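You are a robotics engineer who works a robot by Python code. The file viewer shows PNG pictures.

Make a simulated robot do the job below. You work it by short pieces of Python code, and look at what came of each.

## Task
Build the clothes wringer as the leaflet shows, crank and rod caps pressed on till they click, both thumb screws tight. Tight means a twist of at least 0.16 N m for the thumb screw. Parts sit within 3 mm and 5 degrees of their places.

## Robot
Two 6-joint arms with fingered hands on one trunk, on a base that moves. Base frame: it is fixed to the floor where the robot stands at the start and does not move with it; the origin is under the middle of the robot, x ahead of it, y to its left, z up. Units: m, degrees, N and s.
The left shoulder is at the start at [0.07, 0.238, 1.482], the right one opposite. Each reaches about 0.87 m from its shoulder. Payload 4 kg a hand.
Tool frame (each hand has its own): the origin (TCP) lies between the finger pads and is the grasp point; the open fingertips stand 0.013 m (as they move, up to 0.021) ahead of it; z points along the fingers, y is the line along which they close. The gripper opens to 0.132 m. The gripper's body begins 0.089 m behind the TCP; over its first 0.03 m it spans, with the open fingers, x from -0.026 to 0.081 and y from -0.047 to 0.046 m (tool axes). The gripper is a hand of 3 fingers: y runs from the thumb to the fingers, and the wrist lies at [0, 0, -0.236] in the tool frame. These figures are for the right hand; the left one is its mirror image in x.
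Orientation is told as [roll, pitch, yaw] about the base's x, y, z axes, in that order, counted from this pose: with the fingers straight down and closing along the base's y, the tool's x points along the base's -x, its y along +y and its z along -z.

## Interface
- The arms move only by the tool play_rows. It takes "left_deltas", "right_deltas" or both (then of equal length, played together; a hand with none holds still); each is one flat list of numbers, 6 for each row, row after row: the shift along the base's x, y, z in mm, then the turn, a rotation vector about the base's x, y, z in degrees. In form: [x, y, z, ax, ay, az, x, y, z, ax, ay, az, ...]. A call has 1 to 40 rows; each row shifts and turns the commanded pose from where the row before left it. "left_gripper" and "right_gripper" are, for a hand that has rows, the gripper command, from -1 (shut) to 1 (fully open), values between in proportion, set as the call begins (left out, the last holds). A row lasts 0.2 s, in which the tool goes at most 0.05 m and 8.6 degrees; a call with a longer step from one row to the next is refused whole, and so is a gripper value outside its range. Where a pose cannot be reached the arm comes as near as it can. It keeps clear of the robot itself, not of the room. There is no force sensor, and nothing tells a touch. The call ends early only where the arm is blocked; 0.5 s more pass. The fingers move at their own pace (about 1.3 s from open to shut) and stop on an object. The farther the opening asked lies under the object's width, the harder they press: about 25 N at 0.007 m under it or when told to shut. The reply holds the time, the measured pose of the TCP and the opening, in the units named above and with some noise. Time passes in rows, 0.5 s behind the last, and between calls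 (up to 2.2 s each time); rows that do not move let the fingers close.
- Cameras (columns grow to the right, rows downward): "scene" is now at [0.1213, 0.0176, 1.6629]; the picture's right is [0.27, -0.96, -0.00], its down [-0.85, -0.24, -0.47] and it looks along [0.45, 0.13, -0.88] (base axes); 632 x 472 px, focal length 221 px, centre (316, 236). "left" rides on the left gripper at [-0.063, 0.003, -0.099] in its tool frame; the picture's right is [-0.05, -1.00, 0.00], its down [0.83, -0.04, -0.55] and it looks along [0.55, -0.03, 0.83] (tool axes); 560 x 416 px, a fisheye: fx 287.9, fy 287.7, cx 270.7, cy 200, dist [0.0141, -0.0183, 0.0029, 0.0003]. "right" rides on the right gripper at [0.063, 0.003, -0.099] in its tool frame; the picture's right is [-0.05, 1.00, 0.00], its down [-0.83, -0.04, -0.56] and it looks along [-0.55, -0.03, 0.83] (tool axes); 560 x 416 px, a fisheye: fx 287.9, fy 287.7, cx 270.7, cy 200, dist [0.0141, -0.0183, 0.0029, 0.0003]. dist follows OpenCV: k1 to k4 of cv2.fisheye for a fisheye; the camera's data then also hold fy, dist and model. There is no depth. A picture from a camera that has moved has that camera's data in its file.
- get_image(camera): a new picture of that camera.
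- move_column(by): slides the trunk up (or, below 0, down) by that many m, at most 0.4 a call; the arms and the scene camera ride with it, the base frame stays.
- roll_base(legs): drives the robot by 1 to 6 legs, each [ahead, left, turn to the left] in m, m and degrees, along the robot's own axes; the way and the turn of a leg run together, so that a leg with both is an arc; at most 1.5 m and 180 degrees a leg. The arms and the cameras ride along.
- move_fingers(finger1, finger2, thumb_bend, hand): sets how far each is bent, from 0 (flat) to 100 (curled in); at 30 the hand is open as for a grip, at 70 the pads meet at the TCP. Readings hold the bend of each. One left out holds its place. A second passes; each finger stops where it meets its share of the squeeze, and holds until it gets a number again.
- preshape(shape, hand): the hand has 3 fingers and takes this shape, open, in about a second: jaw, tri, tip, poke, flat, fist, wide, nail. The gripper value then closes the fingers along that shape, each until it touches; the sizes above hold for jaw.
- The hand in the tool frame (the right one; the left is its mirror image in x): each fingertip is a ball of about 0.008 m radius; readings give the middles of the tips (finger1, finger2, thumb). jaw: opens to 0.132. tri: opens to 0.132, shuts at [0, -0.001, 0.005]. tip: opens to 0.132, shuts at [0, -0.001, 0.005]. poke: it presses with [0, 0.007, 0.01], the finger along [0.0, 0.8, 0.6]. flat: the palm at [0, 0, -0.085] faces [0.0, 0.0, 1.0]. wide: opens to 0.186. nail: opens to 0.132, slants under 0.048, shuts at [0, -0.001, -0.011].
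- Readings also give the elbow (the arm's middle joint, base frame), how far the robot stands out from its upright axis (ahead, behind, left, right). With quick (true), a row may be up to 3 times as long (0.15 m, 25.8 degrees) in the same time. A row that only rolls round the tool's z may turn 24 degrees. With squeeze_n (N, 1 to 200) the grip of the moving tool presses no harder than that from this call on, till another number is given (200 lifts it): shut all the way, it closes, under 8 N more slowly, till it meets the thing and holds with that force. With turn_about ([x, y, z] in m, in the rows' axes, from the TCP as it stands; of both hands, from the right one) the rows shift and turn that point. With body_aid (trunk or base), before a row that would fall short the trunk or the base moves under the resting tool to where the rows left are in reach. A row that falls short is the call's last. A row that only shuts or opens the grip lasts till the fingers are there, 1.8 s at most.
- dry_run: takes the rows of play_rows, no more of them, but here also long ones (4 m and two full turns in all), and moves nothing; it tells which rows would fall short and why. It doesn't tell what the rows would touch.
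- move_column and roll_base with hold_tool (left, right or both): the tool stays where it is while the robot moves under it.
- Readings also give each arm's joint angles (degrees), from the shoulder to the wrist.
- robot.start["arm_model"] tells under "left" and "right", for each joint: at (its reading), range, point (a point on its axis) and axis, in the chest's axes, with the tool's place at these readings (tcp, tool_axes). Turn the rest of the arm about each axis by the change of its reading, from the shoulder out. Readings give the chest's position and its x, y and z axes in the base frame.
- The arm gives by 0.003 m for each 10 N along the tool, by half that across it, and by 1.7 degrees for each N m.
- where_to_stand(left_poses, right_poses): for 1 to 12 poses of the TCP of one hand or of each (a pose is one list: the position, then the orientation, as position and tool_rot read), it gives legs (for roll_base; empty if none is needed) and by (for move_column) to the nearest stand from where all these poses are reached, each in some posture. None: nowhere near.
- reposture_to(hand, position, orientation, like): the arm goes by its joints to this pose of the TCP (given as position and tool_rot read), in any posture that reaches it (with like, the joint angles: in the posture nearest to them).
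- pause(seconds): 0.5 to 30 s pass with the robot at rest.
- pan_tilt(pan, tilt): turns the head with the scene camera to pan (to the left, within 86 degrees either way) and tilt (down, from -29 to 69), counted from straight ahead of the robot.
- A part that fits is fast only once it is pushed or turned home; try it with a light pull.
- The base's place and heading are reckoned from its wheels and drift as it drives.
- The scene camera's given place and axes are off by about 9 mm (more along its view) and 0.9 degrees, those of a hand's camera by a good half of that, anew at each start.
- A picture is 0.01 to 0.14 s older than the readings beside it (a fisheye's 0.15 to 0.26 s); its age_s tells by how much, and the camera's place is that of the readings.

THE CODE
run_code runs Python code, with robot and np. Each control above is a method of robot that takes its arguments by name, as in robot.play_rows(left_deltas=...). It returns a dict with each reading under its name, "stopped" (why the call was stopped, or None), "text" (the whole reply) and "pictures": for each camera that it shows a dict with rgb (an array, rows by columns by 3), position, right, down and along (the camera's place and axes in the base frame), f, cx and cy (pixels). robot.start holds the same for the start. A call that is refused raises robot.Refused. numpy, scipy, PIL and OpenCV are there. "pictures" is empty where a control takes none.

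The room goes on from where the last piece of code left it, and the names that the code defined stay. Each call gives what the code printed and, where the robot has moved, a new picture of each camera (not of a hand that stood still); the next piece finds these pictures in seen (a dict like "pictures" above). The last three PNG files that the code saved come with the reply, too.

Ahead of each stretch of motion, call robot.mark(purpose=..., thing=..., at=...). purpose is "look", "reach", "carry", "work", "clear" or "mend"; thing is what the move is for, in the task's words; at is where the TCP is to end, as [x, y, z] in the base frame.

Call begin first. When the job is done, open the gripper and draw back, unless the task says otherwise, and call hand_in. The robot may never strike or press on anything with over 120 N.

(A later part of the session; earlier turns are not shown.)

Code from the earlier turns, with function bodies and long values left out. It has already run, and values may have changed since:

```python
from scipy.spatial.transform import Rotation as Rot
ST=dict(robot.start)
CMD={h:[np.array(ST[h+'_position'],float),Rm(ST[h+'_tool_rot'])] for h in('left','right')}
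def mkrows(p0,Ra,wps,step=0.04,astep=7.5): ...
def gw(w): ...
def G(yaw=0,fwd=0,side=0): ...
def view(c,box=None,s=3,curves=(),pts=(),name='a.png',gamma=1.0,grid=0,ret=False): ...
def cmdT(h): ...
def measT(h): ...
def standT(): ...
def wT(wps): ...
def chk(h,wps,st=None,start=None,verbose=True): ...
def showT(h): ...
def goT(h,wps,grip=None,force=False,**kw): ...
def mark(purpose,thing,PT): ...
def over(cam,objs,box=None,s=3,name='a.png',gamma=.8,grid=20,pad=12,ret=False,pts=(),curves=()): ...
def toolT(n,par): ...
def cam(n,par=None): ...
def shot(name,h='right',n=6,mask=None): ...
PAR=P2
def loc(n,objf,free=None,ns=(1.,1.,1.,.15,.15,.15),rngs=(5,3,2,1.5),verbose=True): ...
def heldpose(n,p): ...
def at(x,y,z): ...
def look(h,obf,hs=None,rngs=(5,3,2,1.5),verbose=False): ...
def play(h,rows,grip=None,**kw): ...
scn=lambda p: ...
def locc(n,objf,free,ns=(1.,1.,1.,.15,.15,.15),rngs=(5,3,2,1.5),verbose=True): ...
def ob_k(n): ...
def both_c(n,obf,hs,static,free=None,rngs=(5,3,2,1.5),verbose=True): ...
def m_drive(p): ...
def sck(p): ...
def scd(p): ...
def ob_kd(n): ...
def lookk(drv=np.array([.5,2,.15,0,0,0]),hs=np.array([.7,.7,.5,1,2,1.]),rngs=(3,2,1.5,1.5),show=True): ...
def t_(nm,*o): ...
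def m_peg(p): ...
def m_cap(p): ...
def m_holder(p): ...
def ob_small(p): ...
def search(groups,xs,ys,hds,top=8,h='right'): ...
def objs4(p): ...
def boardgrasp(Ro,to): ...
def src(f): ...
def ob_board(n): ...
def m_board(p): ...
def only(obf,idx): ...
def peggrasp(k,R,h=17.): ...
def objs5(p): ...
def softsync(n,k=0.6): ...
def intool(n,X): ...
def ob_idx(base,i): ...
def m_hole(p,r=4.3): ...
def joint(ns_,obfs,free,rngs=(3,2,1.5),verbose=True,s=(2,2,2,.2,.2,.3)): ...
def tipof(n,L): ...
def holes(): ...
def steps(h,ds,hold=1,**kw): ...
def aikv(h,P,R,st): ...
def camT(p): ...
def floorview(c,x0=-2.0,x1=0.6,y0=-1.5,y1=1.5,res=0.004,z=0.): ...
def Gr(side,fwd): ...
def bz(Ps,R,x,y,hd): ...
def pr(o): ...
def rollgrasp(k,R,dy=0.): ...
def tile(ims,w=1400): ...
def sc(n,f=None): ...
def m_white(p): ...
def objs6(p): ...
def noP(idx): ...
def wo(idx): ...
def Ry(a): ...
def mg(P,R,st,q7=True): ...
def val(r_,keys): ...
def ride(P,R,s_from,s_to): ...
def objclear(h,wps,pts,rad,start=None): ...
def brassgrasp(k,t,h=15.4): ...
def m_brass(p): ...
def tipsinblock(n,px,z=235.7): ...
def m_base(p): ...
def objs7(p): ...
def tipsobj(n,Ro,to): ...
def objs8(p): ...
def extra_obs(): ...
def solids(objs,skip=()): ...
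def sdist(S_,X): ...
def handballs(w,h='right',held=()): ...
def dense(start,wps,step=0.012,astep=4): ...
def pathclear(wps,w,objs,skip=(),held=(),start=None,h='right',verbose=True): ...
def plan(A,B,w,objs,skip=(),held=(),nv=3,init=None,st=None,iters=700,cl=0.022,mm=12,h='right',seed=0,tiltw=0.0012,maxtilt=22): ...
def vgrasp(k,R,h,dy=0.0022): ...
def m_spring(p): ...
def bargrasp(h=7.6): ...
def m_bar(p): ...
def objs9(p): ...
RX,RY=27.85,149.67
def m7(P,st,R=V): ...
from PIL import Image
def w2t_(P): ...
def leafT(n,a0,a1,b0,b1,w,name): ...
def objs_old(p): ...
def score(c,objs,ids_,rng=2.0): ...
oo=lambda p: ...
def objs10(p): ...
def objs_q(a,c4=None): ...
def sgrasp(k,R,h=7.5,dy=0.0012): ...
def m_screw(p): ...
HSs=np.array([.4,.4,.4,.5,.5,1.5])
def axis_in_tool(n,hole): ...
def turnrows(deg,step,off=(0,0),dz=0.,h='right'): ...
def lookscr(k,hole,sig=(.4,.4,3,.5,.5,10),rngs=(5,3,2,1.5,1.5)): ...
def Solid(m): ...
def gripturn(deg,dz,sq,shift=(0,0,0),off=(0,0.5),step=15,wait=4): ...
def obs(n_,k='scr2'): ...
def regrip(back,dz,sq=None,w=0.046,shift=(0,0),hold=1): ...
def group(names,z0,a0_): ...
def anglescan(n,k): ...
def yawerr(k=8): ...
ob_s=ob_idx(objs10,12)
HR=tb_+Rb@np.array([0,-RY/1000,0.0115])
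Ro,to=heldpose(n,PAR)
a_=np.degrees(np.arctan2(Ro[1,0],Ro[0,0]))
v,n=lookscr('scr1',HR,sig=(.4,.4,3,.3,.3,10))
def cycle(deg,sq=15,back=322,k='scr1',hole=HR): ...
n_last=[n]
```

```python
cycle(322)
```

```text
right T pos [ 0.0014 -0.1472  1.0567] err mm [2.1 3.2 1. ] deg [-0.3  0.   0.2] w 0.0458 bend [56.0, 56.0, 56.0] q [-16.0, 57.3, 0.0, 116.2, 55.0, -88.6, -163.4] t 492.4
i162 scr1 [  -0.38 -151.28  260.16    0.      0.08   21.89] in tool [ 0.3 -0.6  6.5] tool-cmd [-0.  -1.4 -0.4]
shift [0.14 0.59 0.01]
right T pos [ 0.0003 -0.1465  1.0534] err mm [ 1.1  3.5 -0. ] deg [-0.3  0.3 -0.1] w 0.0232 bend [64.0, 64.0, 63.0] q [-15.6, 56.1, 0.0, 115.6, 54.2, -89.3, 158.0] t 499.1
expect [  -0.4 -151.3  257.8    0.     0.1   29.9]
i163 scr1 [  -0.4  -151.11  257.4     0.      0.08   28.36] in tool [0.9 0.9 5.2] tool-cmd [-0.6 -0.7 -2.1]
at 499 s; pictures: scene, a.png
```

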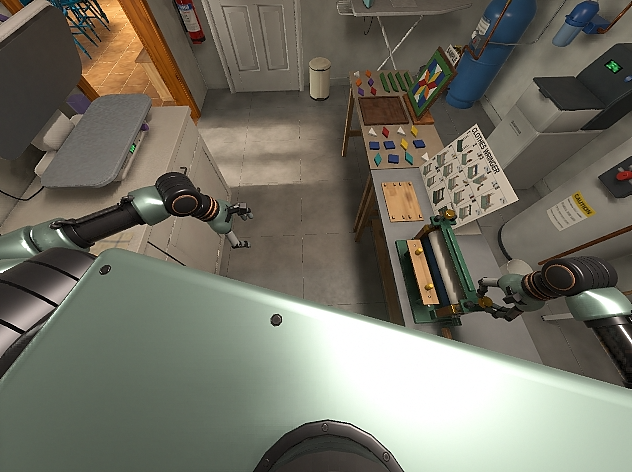

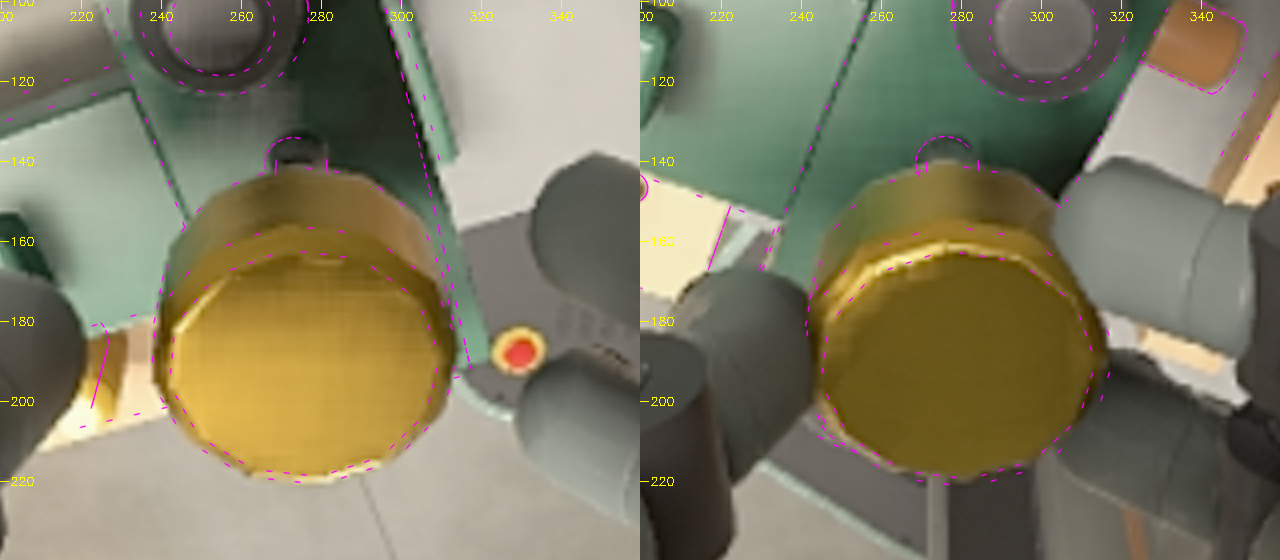

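```python
PAR['scr1'][:2]=[-0.3,-150.15]
_regrip=regrip
def regrip(back,dz,sq=None,w=0.046,shift=(0,0),hold=2): return _regrip(back,dz,sq,w,shift,2)
cycle(322,back=320)
```

```text
right T pos [ 0.001  -0.1471  1.0533] err mm [1.8 2.9 0.1] deg [-0.4  0.6  0.1] w 0.0447 bend [56.0, 56.0, 57.0] q [-15.3, 55.9, 0.0, 115.4, 54.4, -89.4, -162.3] t 503.9
i164 scr1 [  -0.13 -150.24  256.66    0.01    0.08   26.59] in tool [1.4 1.  6.2] tool-cmd [-0.2  1.1 -1.6]
shift [ 0.51 -0.42 -0.02]
right T pos [ 0.0007 -0.1494  1.0514] err mm [1.2 1.2 0.5] deg [-0.2  0.1 -0.2] w 0.0241 bend [64.0, 64.0, 62.0] q [-16.0, 56.0, 0.0, 115.5, 53.9, -88.6, 160.0] t 510.7
expect [  -0.1 -150.2  254.3    0.     0.1    4.6]
i165 scr1 [   0.05 -150.35  254.66    0.      0.09    5.02] in tool [1.2 0.4 5.2] tool-cmd [-0.5  0.2 -2.2]
at 511 s; pictures: scene, a.png
```

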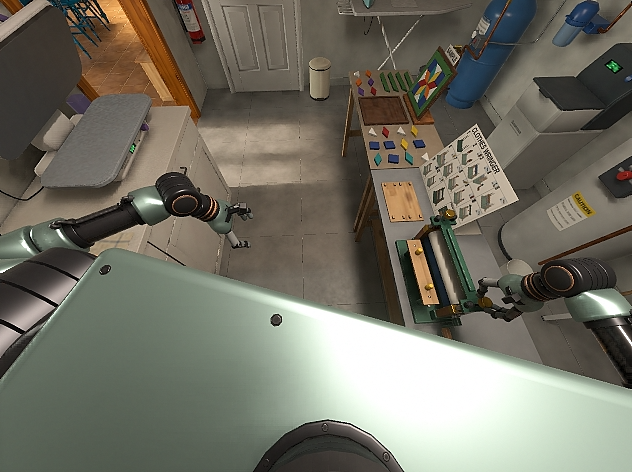

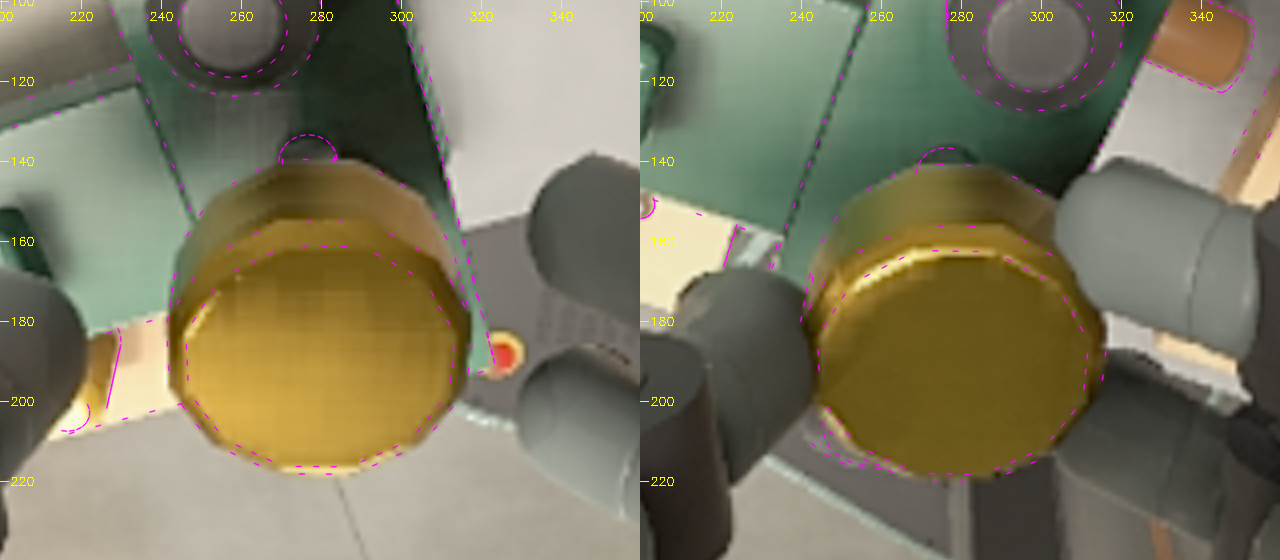

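```python
k='scr1'; PAR[k][:2]=[-0.2,-150.2]
regrip(300,0.0)
v,n=lookscr(k,HR,sig=(.3,.3,2,.1,.1,10))
e=intool(n,at(*PAR[k][:2],PAR[k][2]+7.5)); R_=toolT(n,PAR)[1]; sh=R_@np.array([e[0]-0.5,e[1]-0.5,0])*0.55; print('shift',np.round(sh,2))
gripturn(140,-1.0,25,shift=(sh[0],sh[1],0),off=(0.4,0.4),wait=3)
def errs():
    p_,R=measT('right'); c,C=cmdT('right'); return (p_-c)*1000,np.degrees(Rot.from_matrix(R@C.T).as_rotvec())[2]
e0,y0=errs(); tot=140; ys=[y0]
a_start=PAR[k][5]
while tot<290:
    play('right',turnrows(20,10,off=(0.4,0.4),dz=-0.1)); tot+=20; e1,y1=errs(); print(tot,np.round(e1,1),round(y1,2),ST['right_bend'],ST['right_joint angles'][-1])
    if y1-np.median(ys)>0.55 or np.linalg.norm((e1-e0)[:2])>3.5: break
    ys.append(y1)
PAR[k][2]-=1.6; print('if it followed',(a_start-tot)%30)
v,n=lookscr(k,HR,sig=(.4,.4,2,.1,.1,15)); print(anglescan(n,k)); over(*v,box=(200,70,360,240),s=5,name='a.png',gamma=0.6)
```

```text
right T pos [-0.0001 -0.1493  1.0508] err mm [ 0.5  1.4 -0.1] deg [0.  0.4 0.2] w 0.0464 bend [56.0, 56.0, 56.0] q [-16.6, 57.0, 0.0, 115.9, 54.6, -87.8, -139.8] t 515.3
i166 scr1 [   0.   -150.22  254.42   -0.      0.09    4.82] in tool [ 0.5 -2.   7.2] tool-cmd [-0.9 -0.9 -0.6]
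shift [ 0.83  1.1  -0.01]
right T pos [ 0.0014 -0.1486  1.0501] err mm [0.6 1.9 0.2] deg [ 0.1 -0.5 -0.1] w 0.0237 bend [64.0, 64.0, 62.0] q [-16.2, 55.8, 0.0, 115.9, 52.9, -88.5, 0.2] t 518.6
160 [0.8 1.9 0.1] -0.13 [64.0, 64.0, 62.0] 20.3
180 [1.1 2.2 0.1] -0.03 [64.0, 64.0, 62.0] 40.2
200 [1.1 2.4 0. ] 0.07 [64.0, 64.0, 62.0] 60.1
220 [-0.4  2.4 -0.6] 0.47 [64.0, 64.0, 62.0] 79.3
if it followed 24.817981655634355
i167 scr1 [   0.12 -149.9   252.97   -0.01    0.09    6.91] in tool [0.3 0.8 5.7] tool-cmd [-0.6  0.2 -2. ]
[23 26 29 33 34 29 30 31 31 29 28 29 29 27 26]
at 522 s; pictures: scene, right, a.png
```

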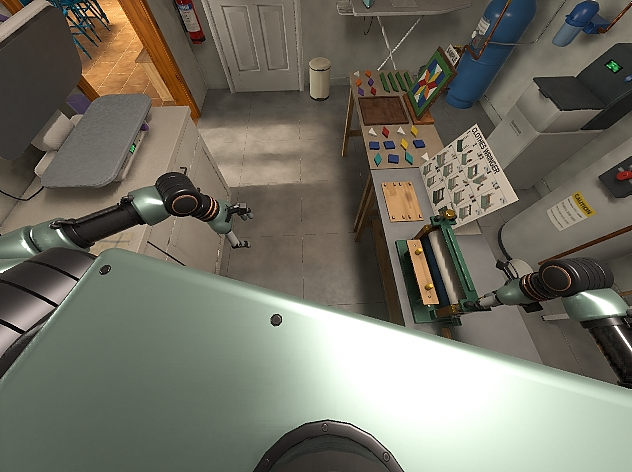

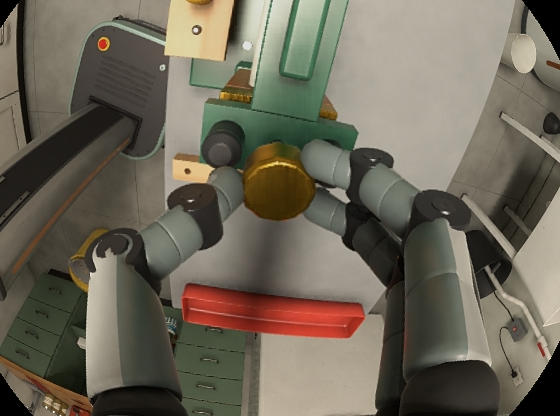

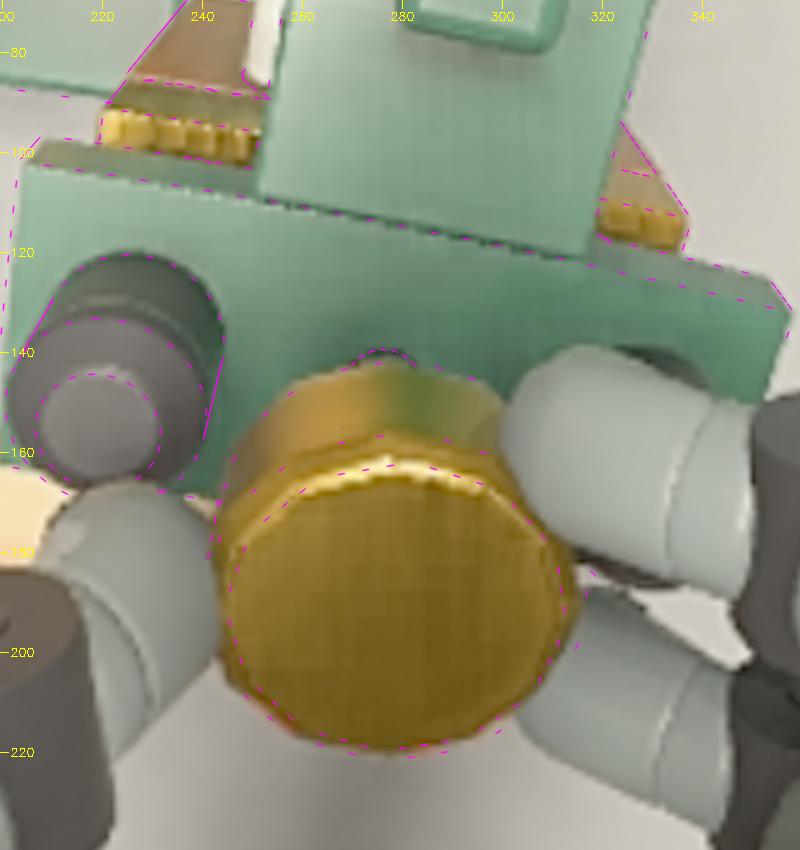

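```python
play('right',turnrows(8,4,off=(0.4,0.4))+[[0]*6]); e1,y1=errs(); print(np.round(e1,1),round(y1,2),ST['right_bend'],ST['right_joint angles'][-1])
prev=n
v,n=lookscr(k,HR,sig=(.4,.4,2,.1,.1,15)); print(anglescan(n,k))
ims=[view(cam(n_,PAR),box=(225,125,335,235),s=6,gamma=0.6,ret=True,name='c.png',grid=10) for n_ in (prev,n)]
Image.fromarray(np.hstack(ims).astype(np.uint8)).save('b.png')
```

```text
[ 0.1  2.5 -0.7] 0.47 [65.0, 64.0, 62.0] 87.2
i168 scr1 [  -0.18 -149.85  252.61   -0.03    0.09    6.48] in tool [0.3 0.4 6.3] tool-cmd [-0.4  0.3 -1.9]
[36 37 41 43 44 40 36 35 33 36 37 40 37 34 32]
at 523 s; pictures: scene, right, b.png
```

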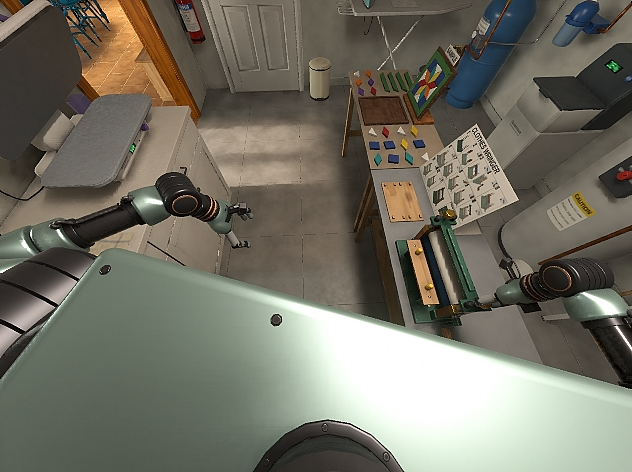

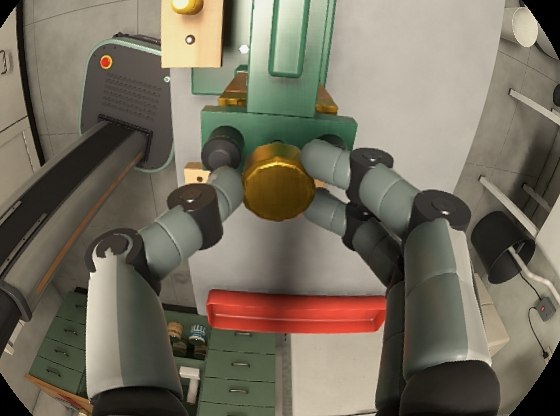

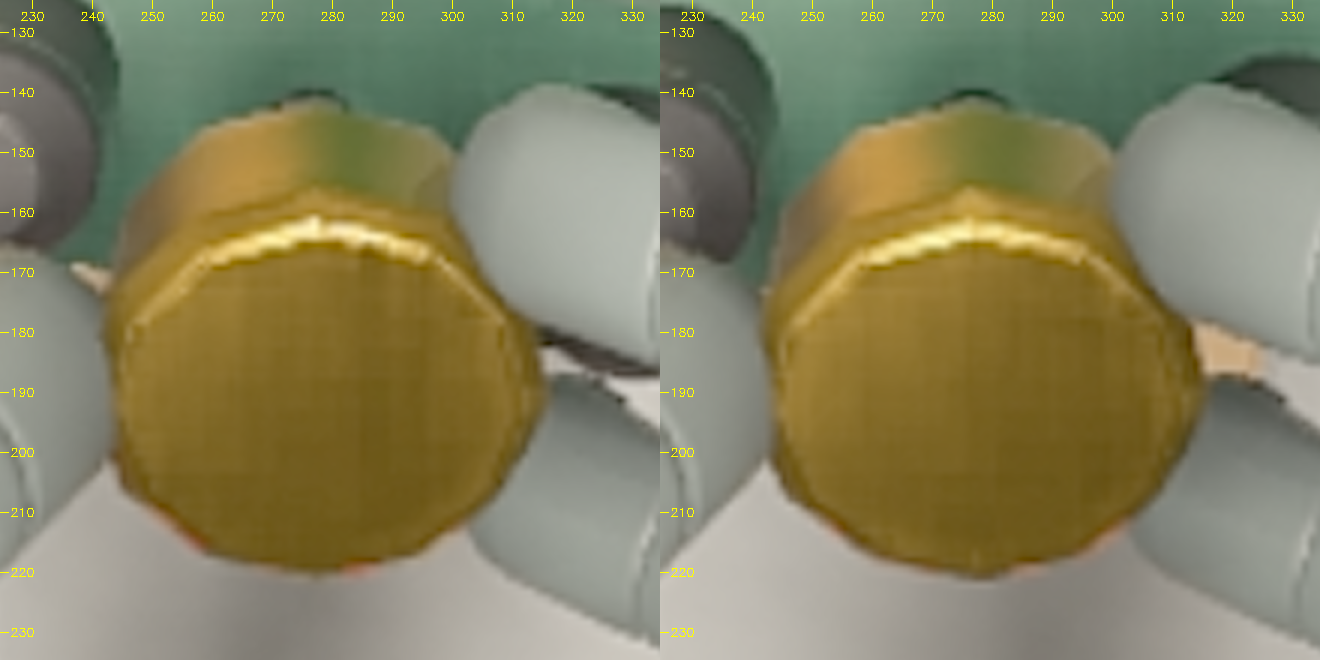

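```python
play('right',turnrows(12,4,off=(0.4,0.4))+[[0]*6]*2); e1,y1=errs(); print(np.round(e1,1),round(y1,2),ST['right_bend'],ST['right_joint angles'][-1])
prev=n
v,n=lookscr(k,HR,sig=(.4,.4,2,.1,.1,15)); print(anglescan(n,k))
ims=[view(cam(n_,PAR),box=(225,125,335,235),s=6,gamma=0.6,ret=True,name='c.png',grid=10) for n_ in (prev,n)]
Image.fromarray(np.hstack(ims).astype(np.uint8)).save('b.png')
for n_ in ('i167',prev,n): R_=toolT(n_,PAR)[1]; print(n_,np.degrees(np.arctan2(R_[1,0],R_[0,0])))
```

```text
[2.  2.6 0. ] 0.67 [65.0, 64.0, 62.0] 99.1
i169 scr1 [  -0.28 -149.72  252.71   -0.04    0.09   -3.6 ] in tool [0.2 0.1 6.6] tool-cmd [-0.3  0.6 -1.5]
[43 39 37 39 42 42 40 40 39 41 40 42 44 43 44]
i167 103.44434679387129
i168 96.59410391562668
i169 83.56486945632581
at 524 s; pictures: scene, right, b.png
```

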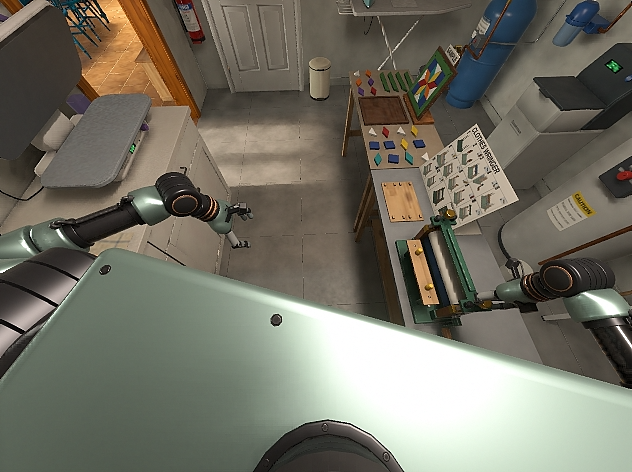

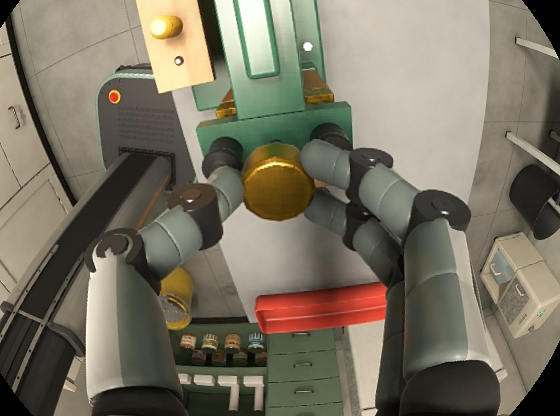

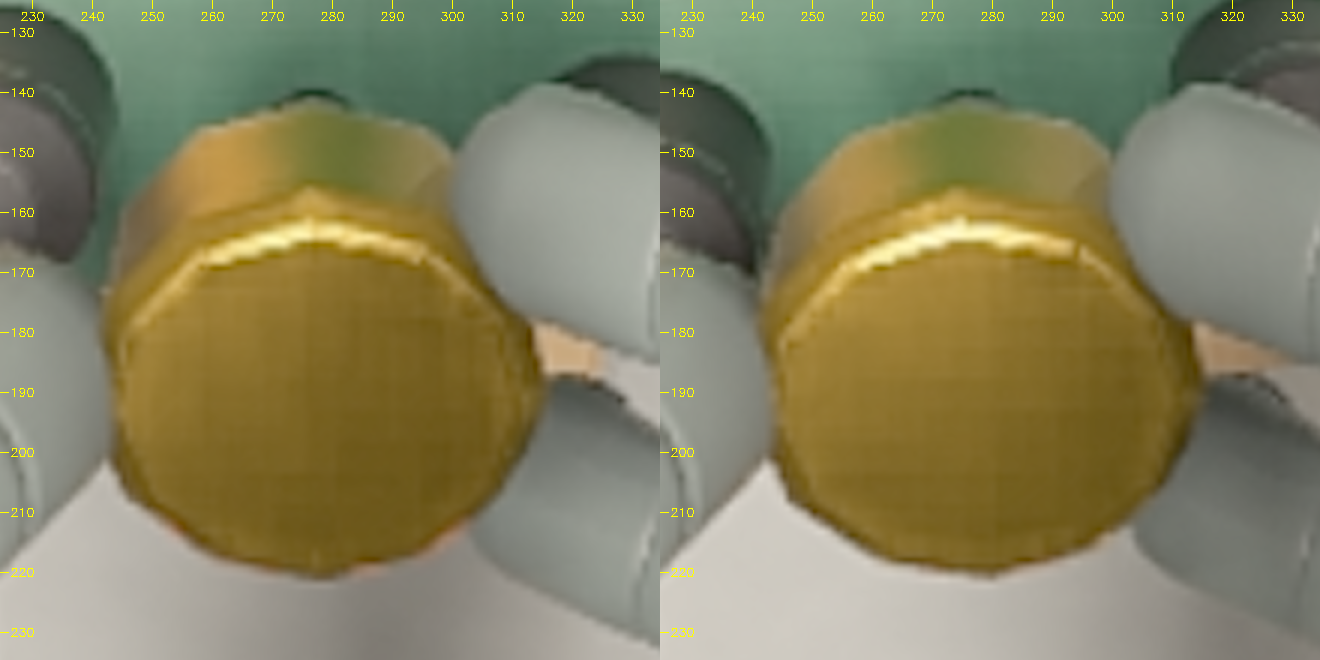

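```python
PAR['scr1']=np.array([-0.2,-149.9,252.7,0,0,26.4]); c0=cmdT('right')
yaw0=np.degrees(np.arctan2(-c0[1][1,0],-c0[1][0,0])); print(yaw0)
A=(at(0,-149,296),G(yaw0)); E=(at(-170,-130,290),G(-15,fwd=18))
print(mg(*E,standT()))
ok=False
for seed,mm_ in ((0,10),(1,13)):
    wp=plan(A,E,0.05,objs10(PAR),nv=2,init=[(-50,-150,305),(-115,-145,300)],iters=300,mm=mm_,maxtilt=14,cl=0.03,seed=seed)
    W=[(A[0],A[1],0.015)]+wp; m_,cl_,j_=chk('right',W); d=pathclear(wp,0.05,objs10(PAR),start=A)
    rows,_,_=mkrows(*CMD['right'],wT(W),0.04,8.5); t=robot.dry_run(right_deltas=[float(x) for r_ in rows for x in r_])['text']; print(len(rows),t[:120])
    if t.startswith('every row') and d>0.011: ok=True; break
assert ok
mark('clear','thumb screw',E[0])
steps('right',[(0,0,0)],hold=2,grip=gw(0.05)); print(errs())
v,n=lookscr('scr1',HR,sig=(.4,.4,2,.1,.1,15))
goT('right',W,astep=8.5,hold=2)
shot('f1'); v=loc('f1',objs10,ns=(2,2,2,.3,.3,.4),rngs=(8,5,3,2,1.5)); over(*v,s=3,name='a.png'); view(cam('f1',PAR),s=3,name='b.png',box=(0,0,560,330))
```

```text
-97.04717547463545
-26.674372197716668
cost 1.41 length 0.175 turn 93 clear 0.0179 margin -11.0
[[ -32. -140.  301.    6.    6.    2.]
 [ -82. -126.  304.   10.   14.    9.]]
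rows 15 min margin -26.7 at row 14 [-19. -32. 132. -45. -96. -28.] end q [-19. -32. 132. -45. -96. -28.] rod clearance 0.231 max joint step 26
clearance 17.8 mm: ball 12 vs obj 12 at [ -17. -144.  299.]
14 right hand would fall short: row 14 (row 14: the arm would meet the robot's body; short by 0.021 m and 7.0 degrees; no c
cost 1.52 length 0.186 turn 92 clear 0.0230 margin -11.4
[[ -32. -154.  316.    6.    5.    8.]
 [ -85. -160.  293.    9.   13.   10.]]
rows 15 min margin -26.7 at row 14 [-19. -32. 132. -45. -96. -28.] end q [-19. -32. 132. -45. -96. -28.] rod clearance 0.231 max joint step 26
clearance 22.8 mm: ball 12 vs obj 12 at [  -2. -149.  297.]
15 right hand would fall short: row 15 (row 15: the arm would meet the robot's body; short by 0.022 m and 7.0 degrees; no c
Traceback (most recent call last):
  File "code340", line 11, in <module>
    assert ok
           ^^
AssertionError
at 524 s; pictures: scene
```

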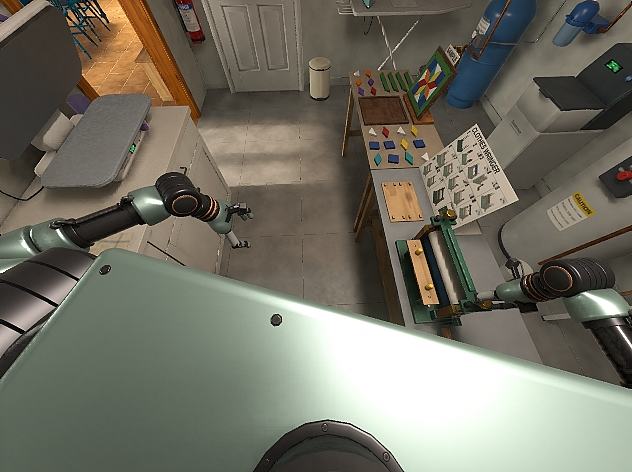

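```python
st=standT(); res=[]
for x in (-140,-110,-80,-40,0):
  for y in (-260,-220,-180,-140,-100):
    for z in (240,280,320,360):
      for side in (0,12,24):
        for fwd in (-10,0,10):
          R=G(-45,fwd,side); P=at(x,y,z); m=mg(P,R,st)
          if m<12: continue
          d=pathclear([(P+[0,0,1e-4],R)],0.05,objs10(PAR),start=(P,R),verbose=False)
          if d>0.075: res.append((np.linalg.norm(P-A[0])+0.002*(side+abs(fwd)),x,y,z,side,fwd,round(float(m),1),round(float(d),3)))
res.sort(); print(*res[:14],sep='\n')
```

```text
(np.float64(0.06462971452822616), 0, -140, 360, 0, 0, 12.2, 0.08)
(np.float64(0.11398333178983763), -40, -100, 360, 12, 0, 15.4, 0.091)
(np.float64(0.12083491106000976), -80, -100, 320, 12, 0, 14.1, 0.075)
(np.float64(0.12284454287904636), -80, -140, 360, 0, -10, 14.0, 0.083)
(np.float64(0.15756495938448623), -80, -100, 360, 12, -10, 15.9, 0.101)
(np.float64(0.16678843593759146), -110, -100, 320, 12, -10, 15.8, 0.091)
(np.float64(0.18037081799270693), -110, -100, 360, 12, -10, 12.1, 0.115)
(np.float64(0.19318780110987627), -140, -100, 280, 12, -10, 17.3, 0.089)
(np.float64(0.19425644744901965), -140, -100, 320, 12, -10, 12.6, 0.111)
(np.float64(0.2171878011098763), -140, -100, 280, 24, -10, 13.4, 0.091)
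at 524 s; pictures: none, as the robot has not moved
```

```python
E=(at(-105,-100,345),G(-35,-10,12))
W=[(A[0],A[1],0.015),(at(-25,-135,325),G(-80,-3,4)),E]
m_,cl_,j_=chk('right',W); d=pathclear(W[1:],0.05,objs10(PAR),start=A); pathclear([(E[0]+[0,0,1e-4],E[1])],0.05,objs10(PAR),start=E)
rows,_,_=mkrows(*CMD['right'],wT(W),0.04,8.5); t=robot.dry_run(right_deltas=[float(x) for r_ in rows for x in r_])['text']; print(len(rows),t[:120])
assert t.startswith('every row') and d>0.011
mark('clear','thumb screw',E[0])
steps('right',[(0,0,0)],hold=2,grip=gw(0.055)); print(errs())
v,n=lookscr('scr1',HR,sig=(.4,.4,2,.1,.1,15))
goT('right',W,astep=8.5,hold=2)
shot('f1'); v=loc('f1',objs10,ns=(2,2,2,.3,.3,.4),rngs=(8,5,3,2,1.5)); over(*v,s=3,name='a.png'); view(cam('f1',PAR),s=2,name='b.png')
```

```text
rows 12 min margin 14.0 at row 11 [-10.  50. 130.  59. -92.  48.] end q [-10.  50. 130.  59. -92.  48.] rod clearance 0.231 max joint step 7
clearance 23.4 mm: ball 12 vs obj 12 at [  -3. -147.  299.]
clearance 107.5 mm: ball 12 vs obj 12 at [-105. -100.  345.]
11 every row is in reach
right fingertips at the last pose, as now bent (base frame): [[0.412, -0.042, 1.126], [0.435, -0.0
right T pos [ 0.0002 -0.149   1.0507] err mm [0.3 1.5 1.2] deg [-0.3 -0.1 -0.1] w 0.0543 bend [53.0, 54.0, 54.0] q [-15.9, 55.7, 0.0, 115.6, 53.4, -89.1, 100.0] t 525.3
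(array([0.2948, 1.5023, 1.2035]), np.float64(-0.12732138475180046))
i170 scr1 [  -0.01 -149.82  254.44   -0.     -0.     24.02] in tool [2.1 0.1 5.5] tool-cmd [-0.2 -1.4 -0.8]
rows 12 min margin 14.0 at row 11 [-10.  50. 130.  59. -92.  48.] end q [-10.  50. 130.  59. -92.  48.] rod clearance 0.231 max joint step 7
right T pos [-0.1038 -0.0983  1.1261] err mm [ 1.2  1.7 -0.1] deg [ 0.  -0.6  0.1] w 0.0543 bend [53.0, 54.0, 54.0] q [-11.9, 53.7, 0.0, 131.4, 60.2, -89.1, 49.5] t 528.0
edges n:median px ['1539:0.27']
   n_f1 [-0.94 -1.87 -1.6   0.06  0.04 -0.04] +- [0.15 0.17 0.13 0.04 0.04 0.02]
at 528 s; pictures: scene, right, a.png, b.png
```

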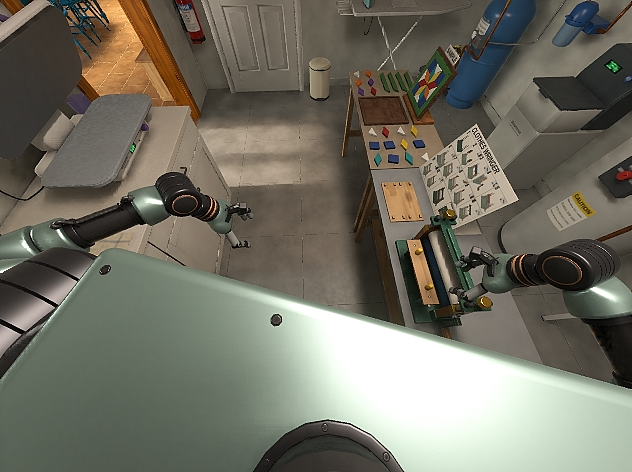

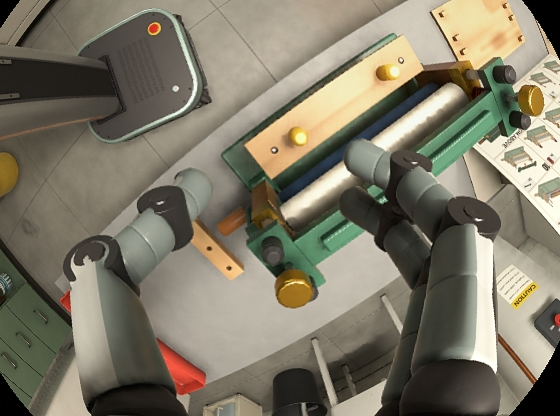

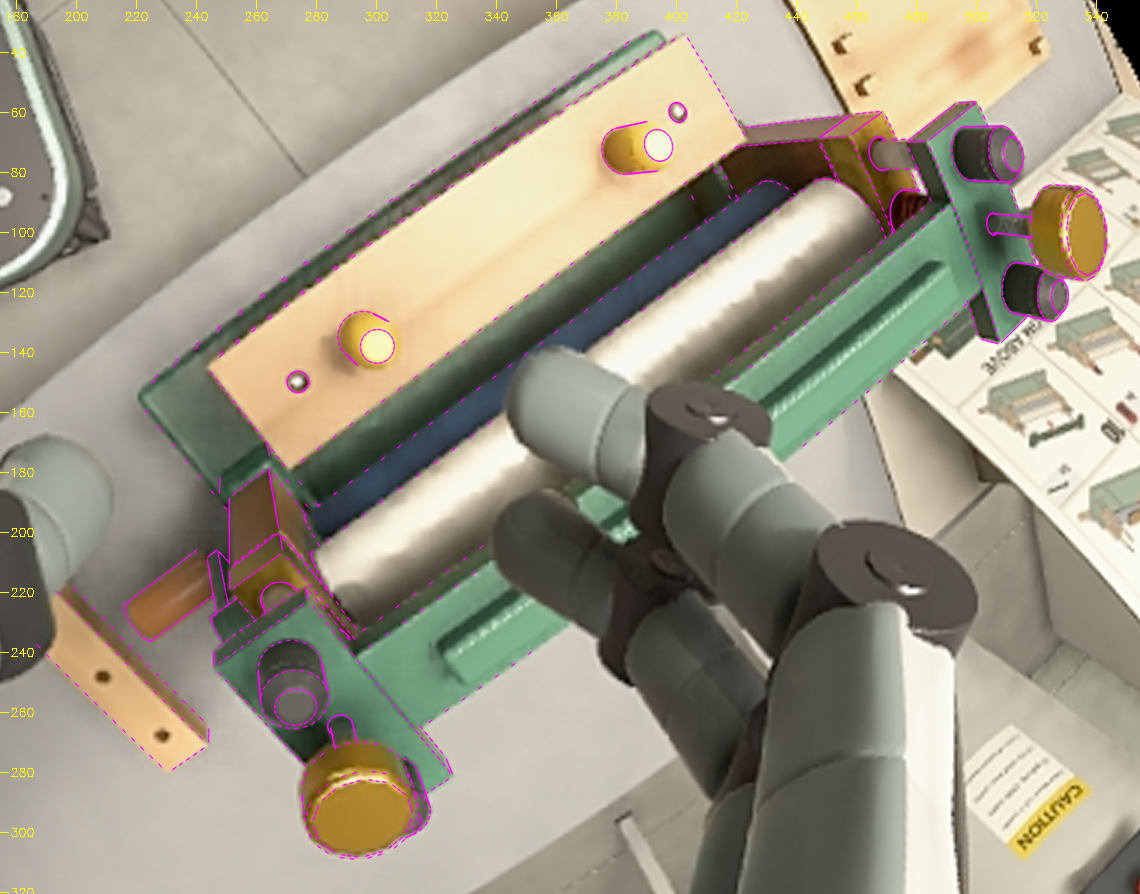

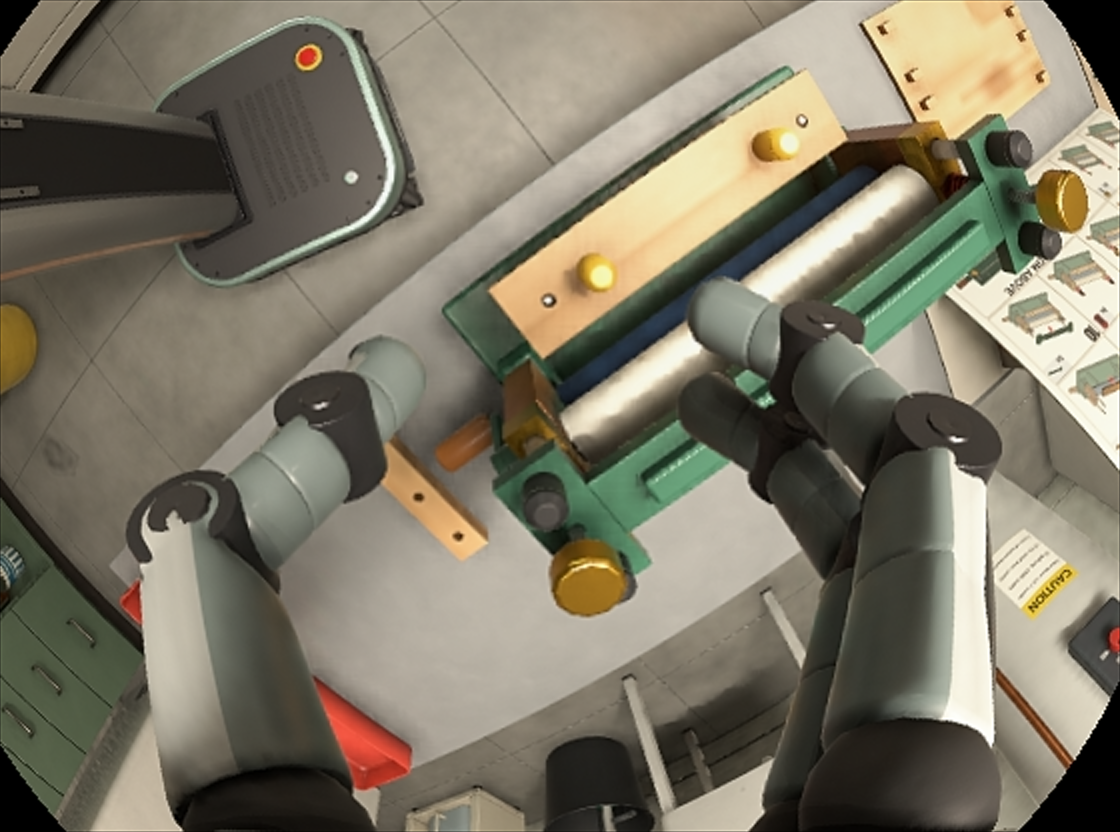

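```python
keep={k:PAR[k].copy() for k in ('scr1','scr2','cap1','cap2','cap3','cap4','tb','brd','peg1','peg2','crankp')}
fr={k:(np.array([.3,.3,2,.3,.3,5]),keep[k]) for k in ('scr1','scr2')}
fr.update({k:(np.array([.3,.3,2,0,0,0]),keep[k]) for k in ('cap1','cap2','cap4')})
fr.update({'tb':(np.array([1,1,1,.3,.3,.3]),keep['tb']),'brd':(np.array([1,1,1,.5,.5,.5]),keep['brd']),'peg1':(np.array([.5,.5,2,0,0,0]),keep['peg1']),'peg2':(np.array([.5,.5,2,0,0,0]),keep['peg2']),'crankp':(np.array([.3,1,.3,.1,4,.1]),keep['crankp'])})
v=loc('f1',objs10,fr,ns=(2,2,2,.3,.3,.4),rngs=(3,2,1.5))
print(ST['right_grip_width'],ST['left_grip_width'])
```

```text
edges n:median px ['1533:0.21']
   n_f1 [-1.1  -1.92 -1.77  0.09 -0.06 -0.02] +- [0.27 0.24 0.22 0.04 0.06 0.04]
   scr1 [  -0.18 -150.1   253.87   -0.03    0.08   24.38] +- [0.27 0.19 0.48 0.27 0.28 3.47]
   scr2 [  0.56 149.38 253.21  -0.01   0.03   1.93] +- [0.21 0.27 0.34 0.28 0.27 4.01]
   cap1 [-27.69 149.75 222.45   0.     0.     0.  ] +- [0.19 0.28 0.38 0.   0.   0.  ]
   cap2 [ 28.38 150.01 222.33   0.     0.     0.  ] +- [0.22 0.26 0.37 0.   0.   0.  ]
   cap4 [ -27.83 -149.58  221.96    0.      0.      0.  ] +- [0.26 0.19 0.66 0.   0.   0.  ]
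   tb [  0.2   -0.65 210.12   0.01  -0.05  -0.08] +- [0.19 0.19 0.31 0.16 0.2  0.09]
   brd [-76.67   0.48 106.85   0.03  -0.01  -0.06] +- [0.18 0.2  0.58 0.35 0.46 0.1 ]
   peg1 [-76.37  67.42 116.92   0.     0.     0.  ] +- [0.22 0.41 0.96 0.   0.   0.  ]
   peg2 [-76.28 -67.9  116.97  -0.54   0.44   0.  ] +- [0.32 0.21 1.56 0.   0.   0.  ]
   crankp [   0.79 -171.65   98.61   -0.23   97.67   -0.1 ] +- [0.27 0.33 0.3  0.1  0.39 0.1 ]
0.0543 0.0732
at 528 s; pictures: none, as the robot has not moved
```

Request:
hand_in()

```text
Handed in.
```

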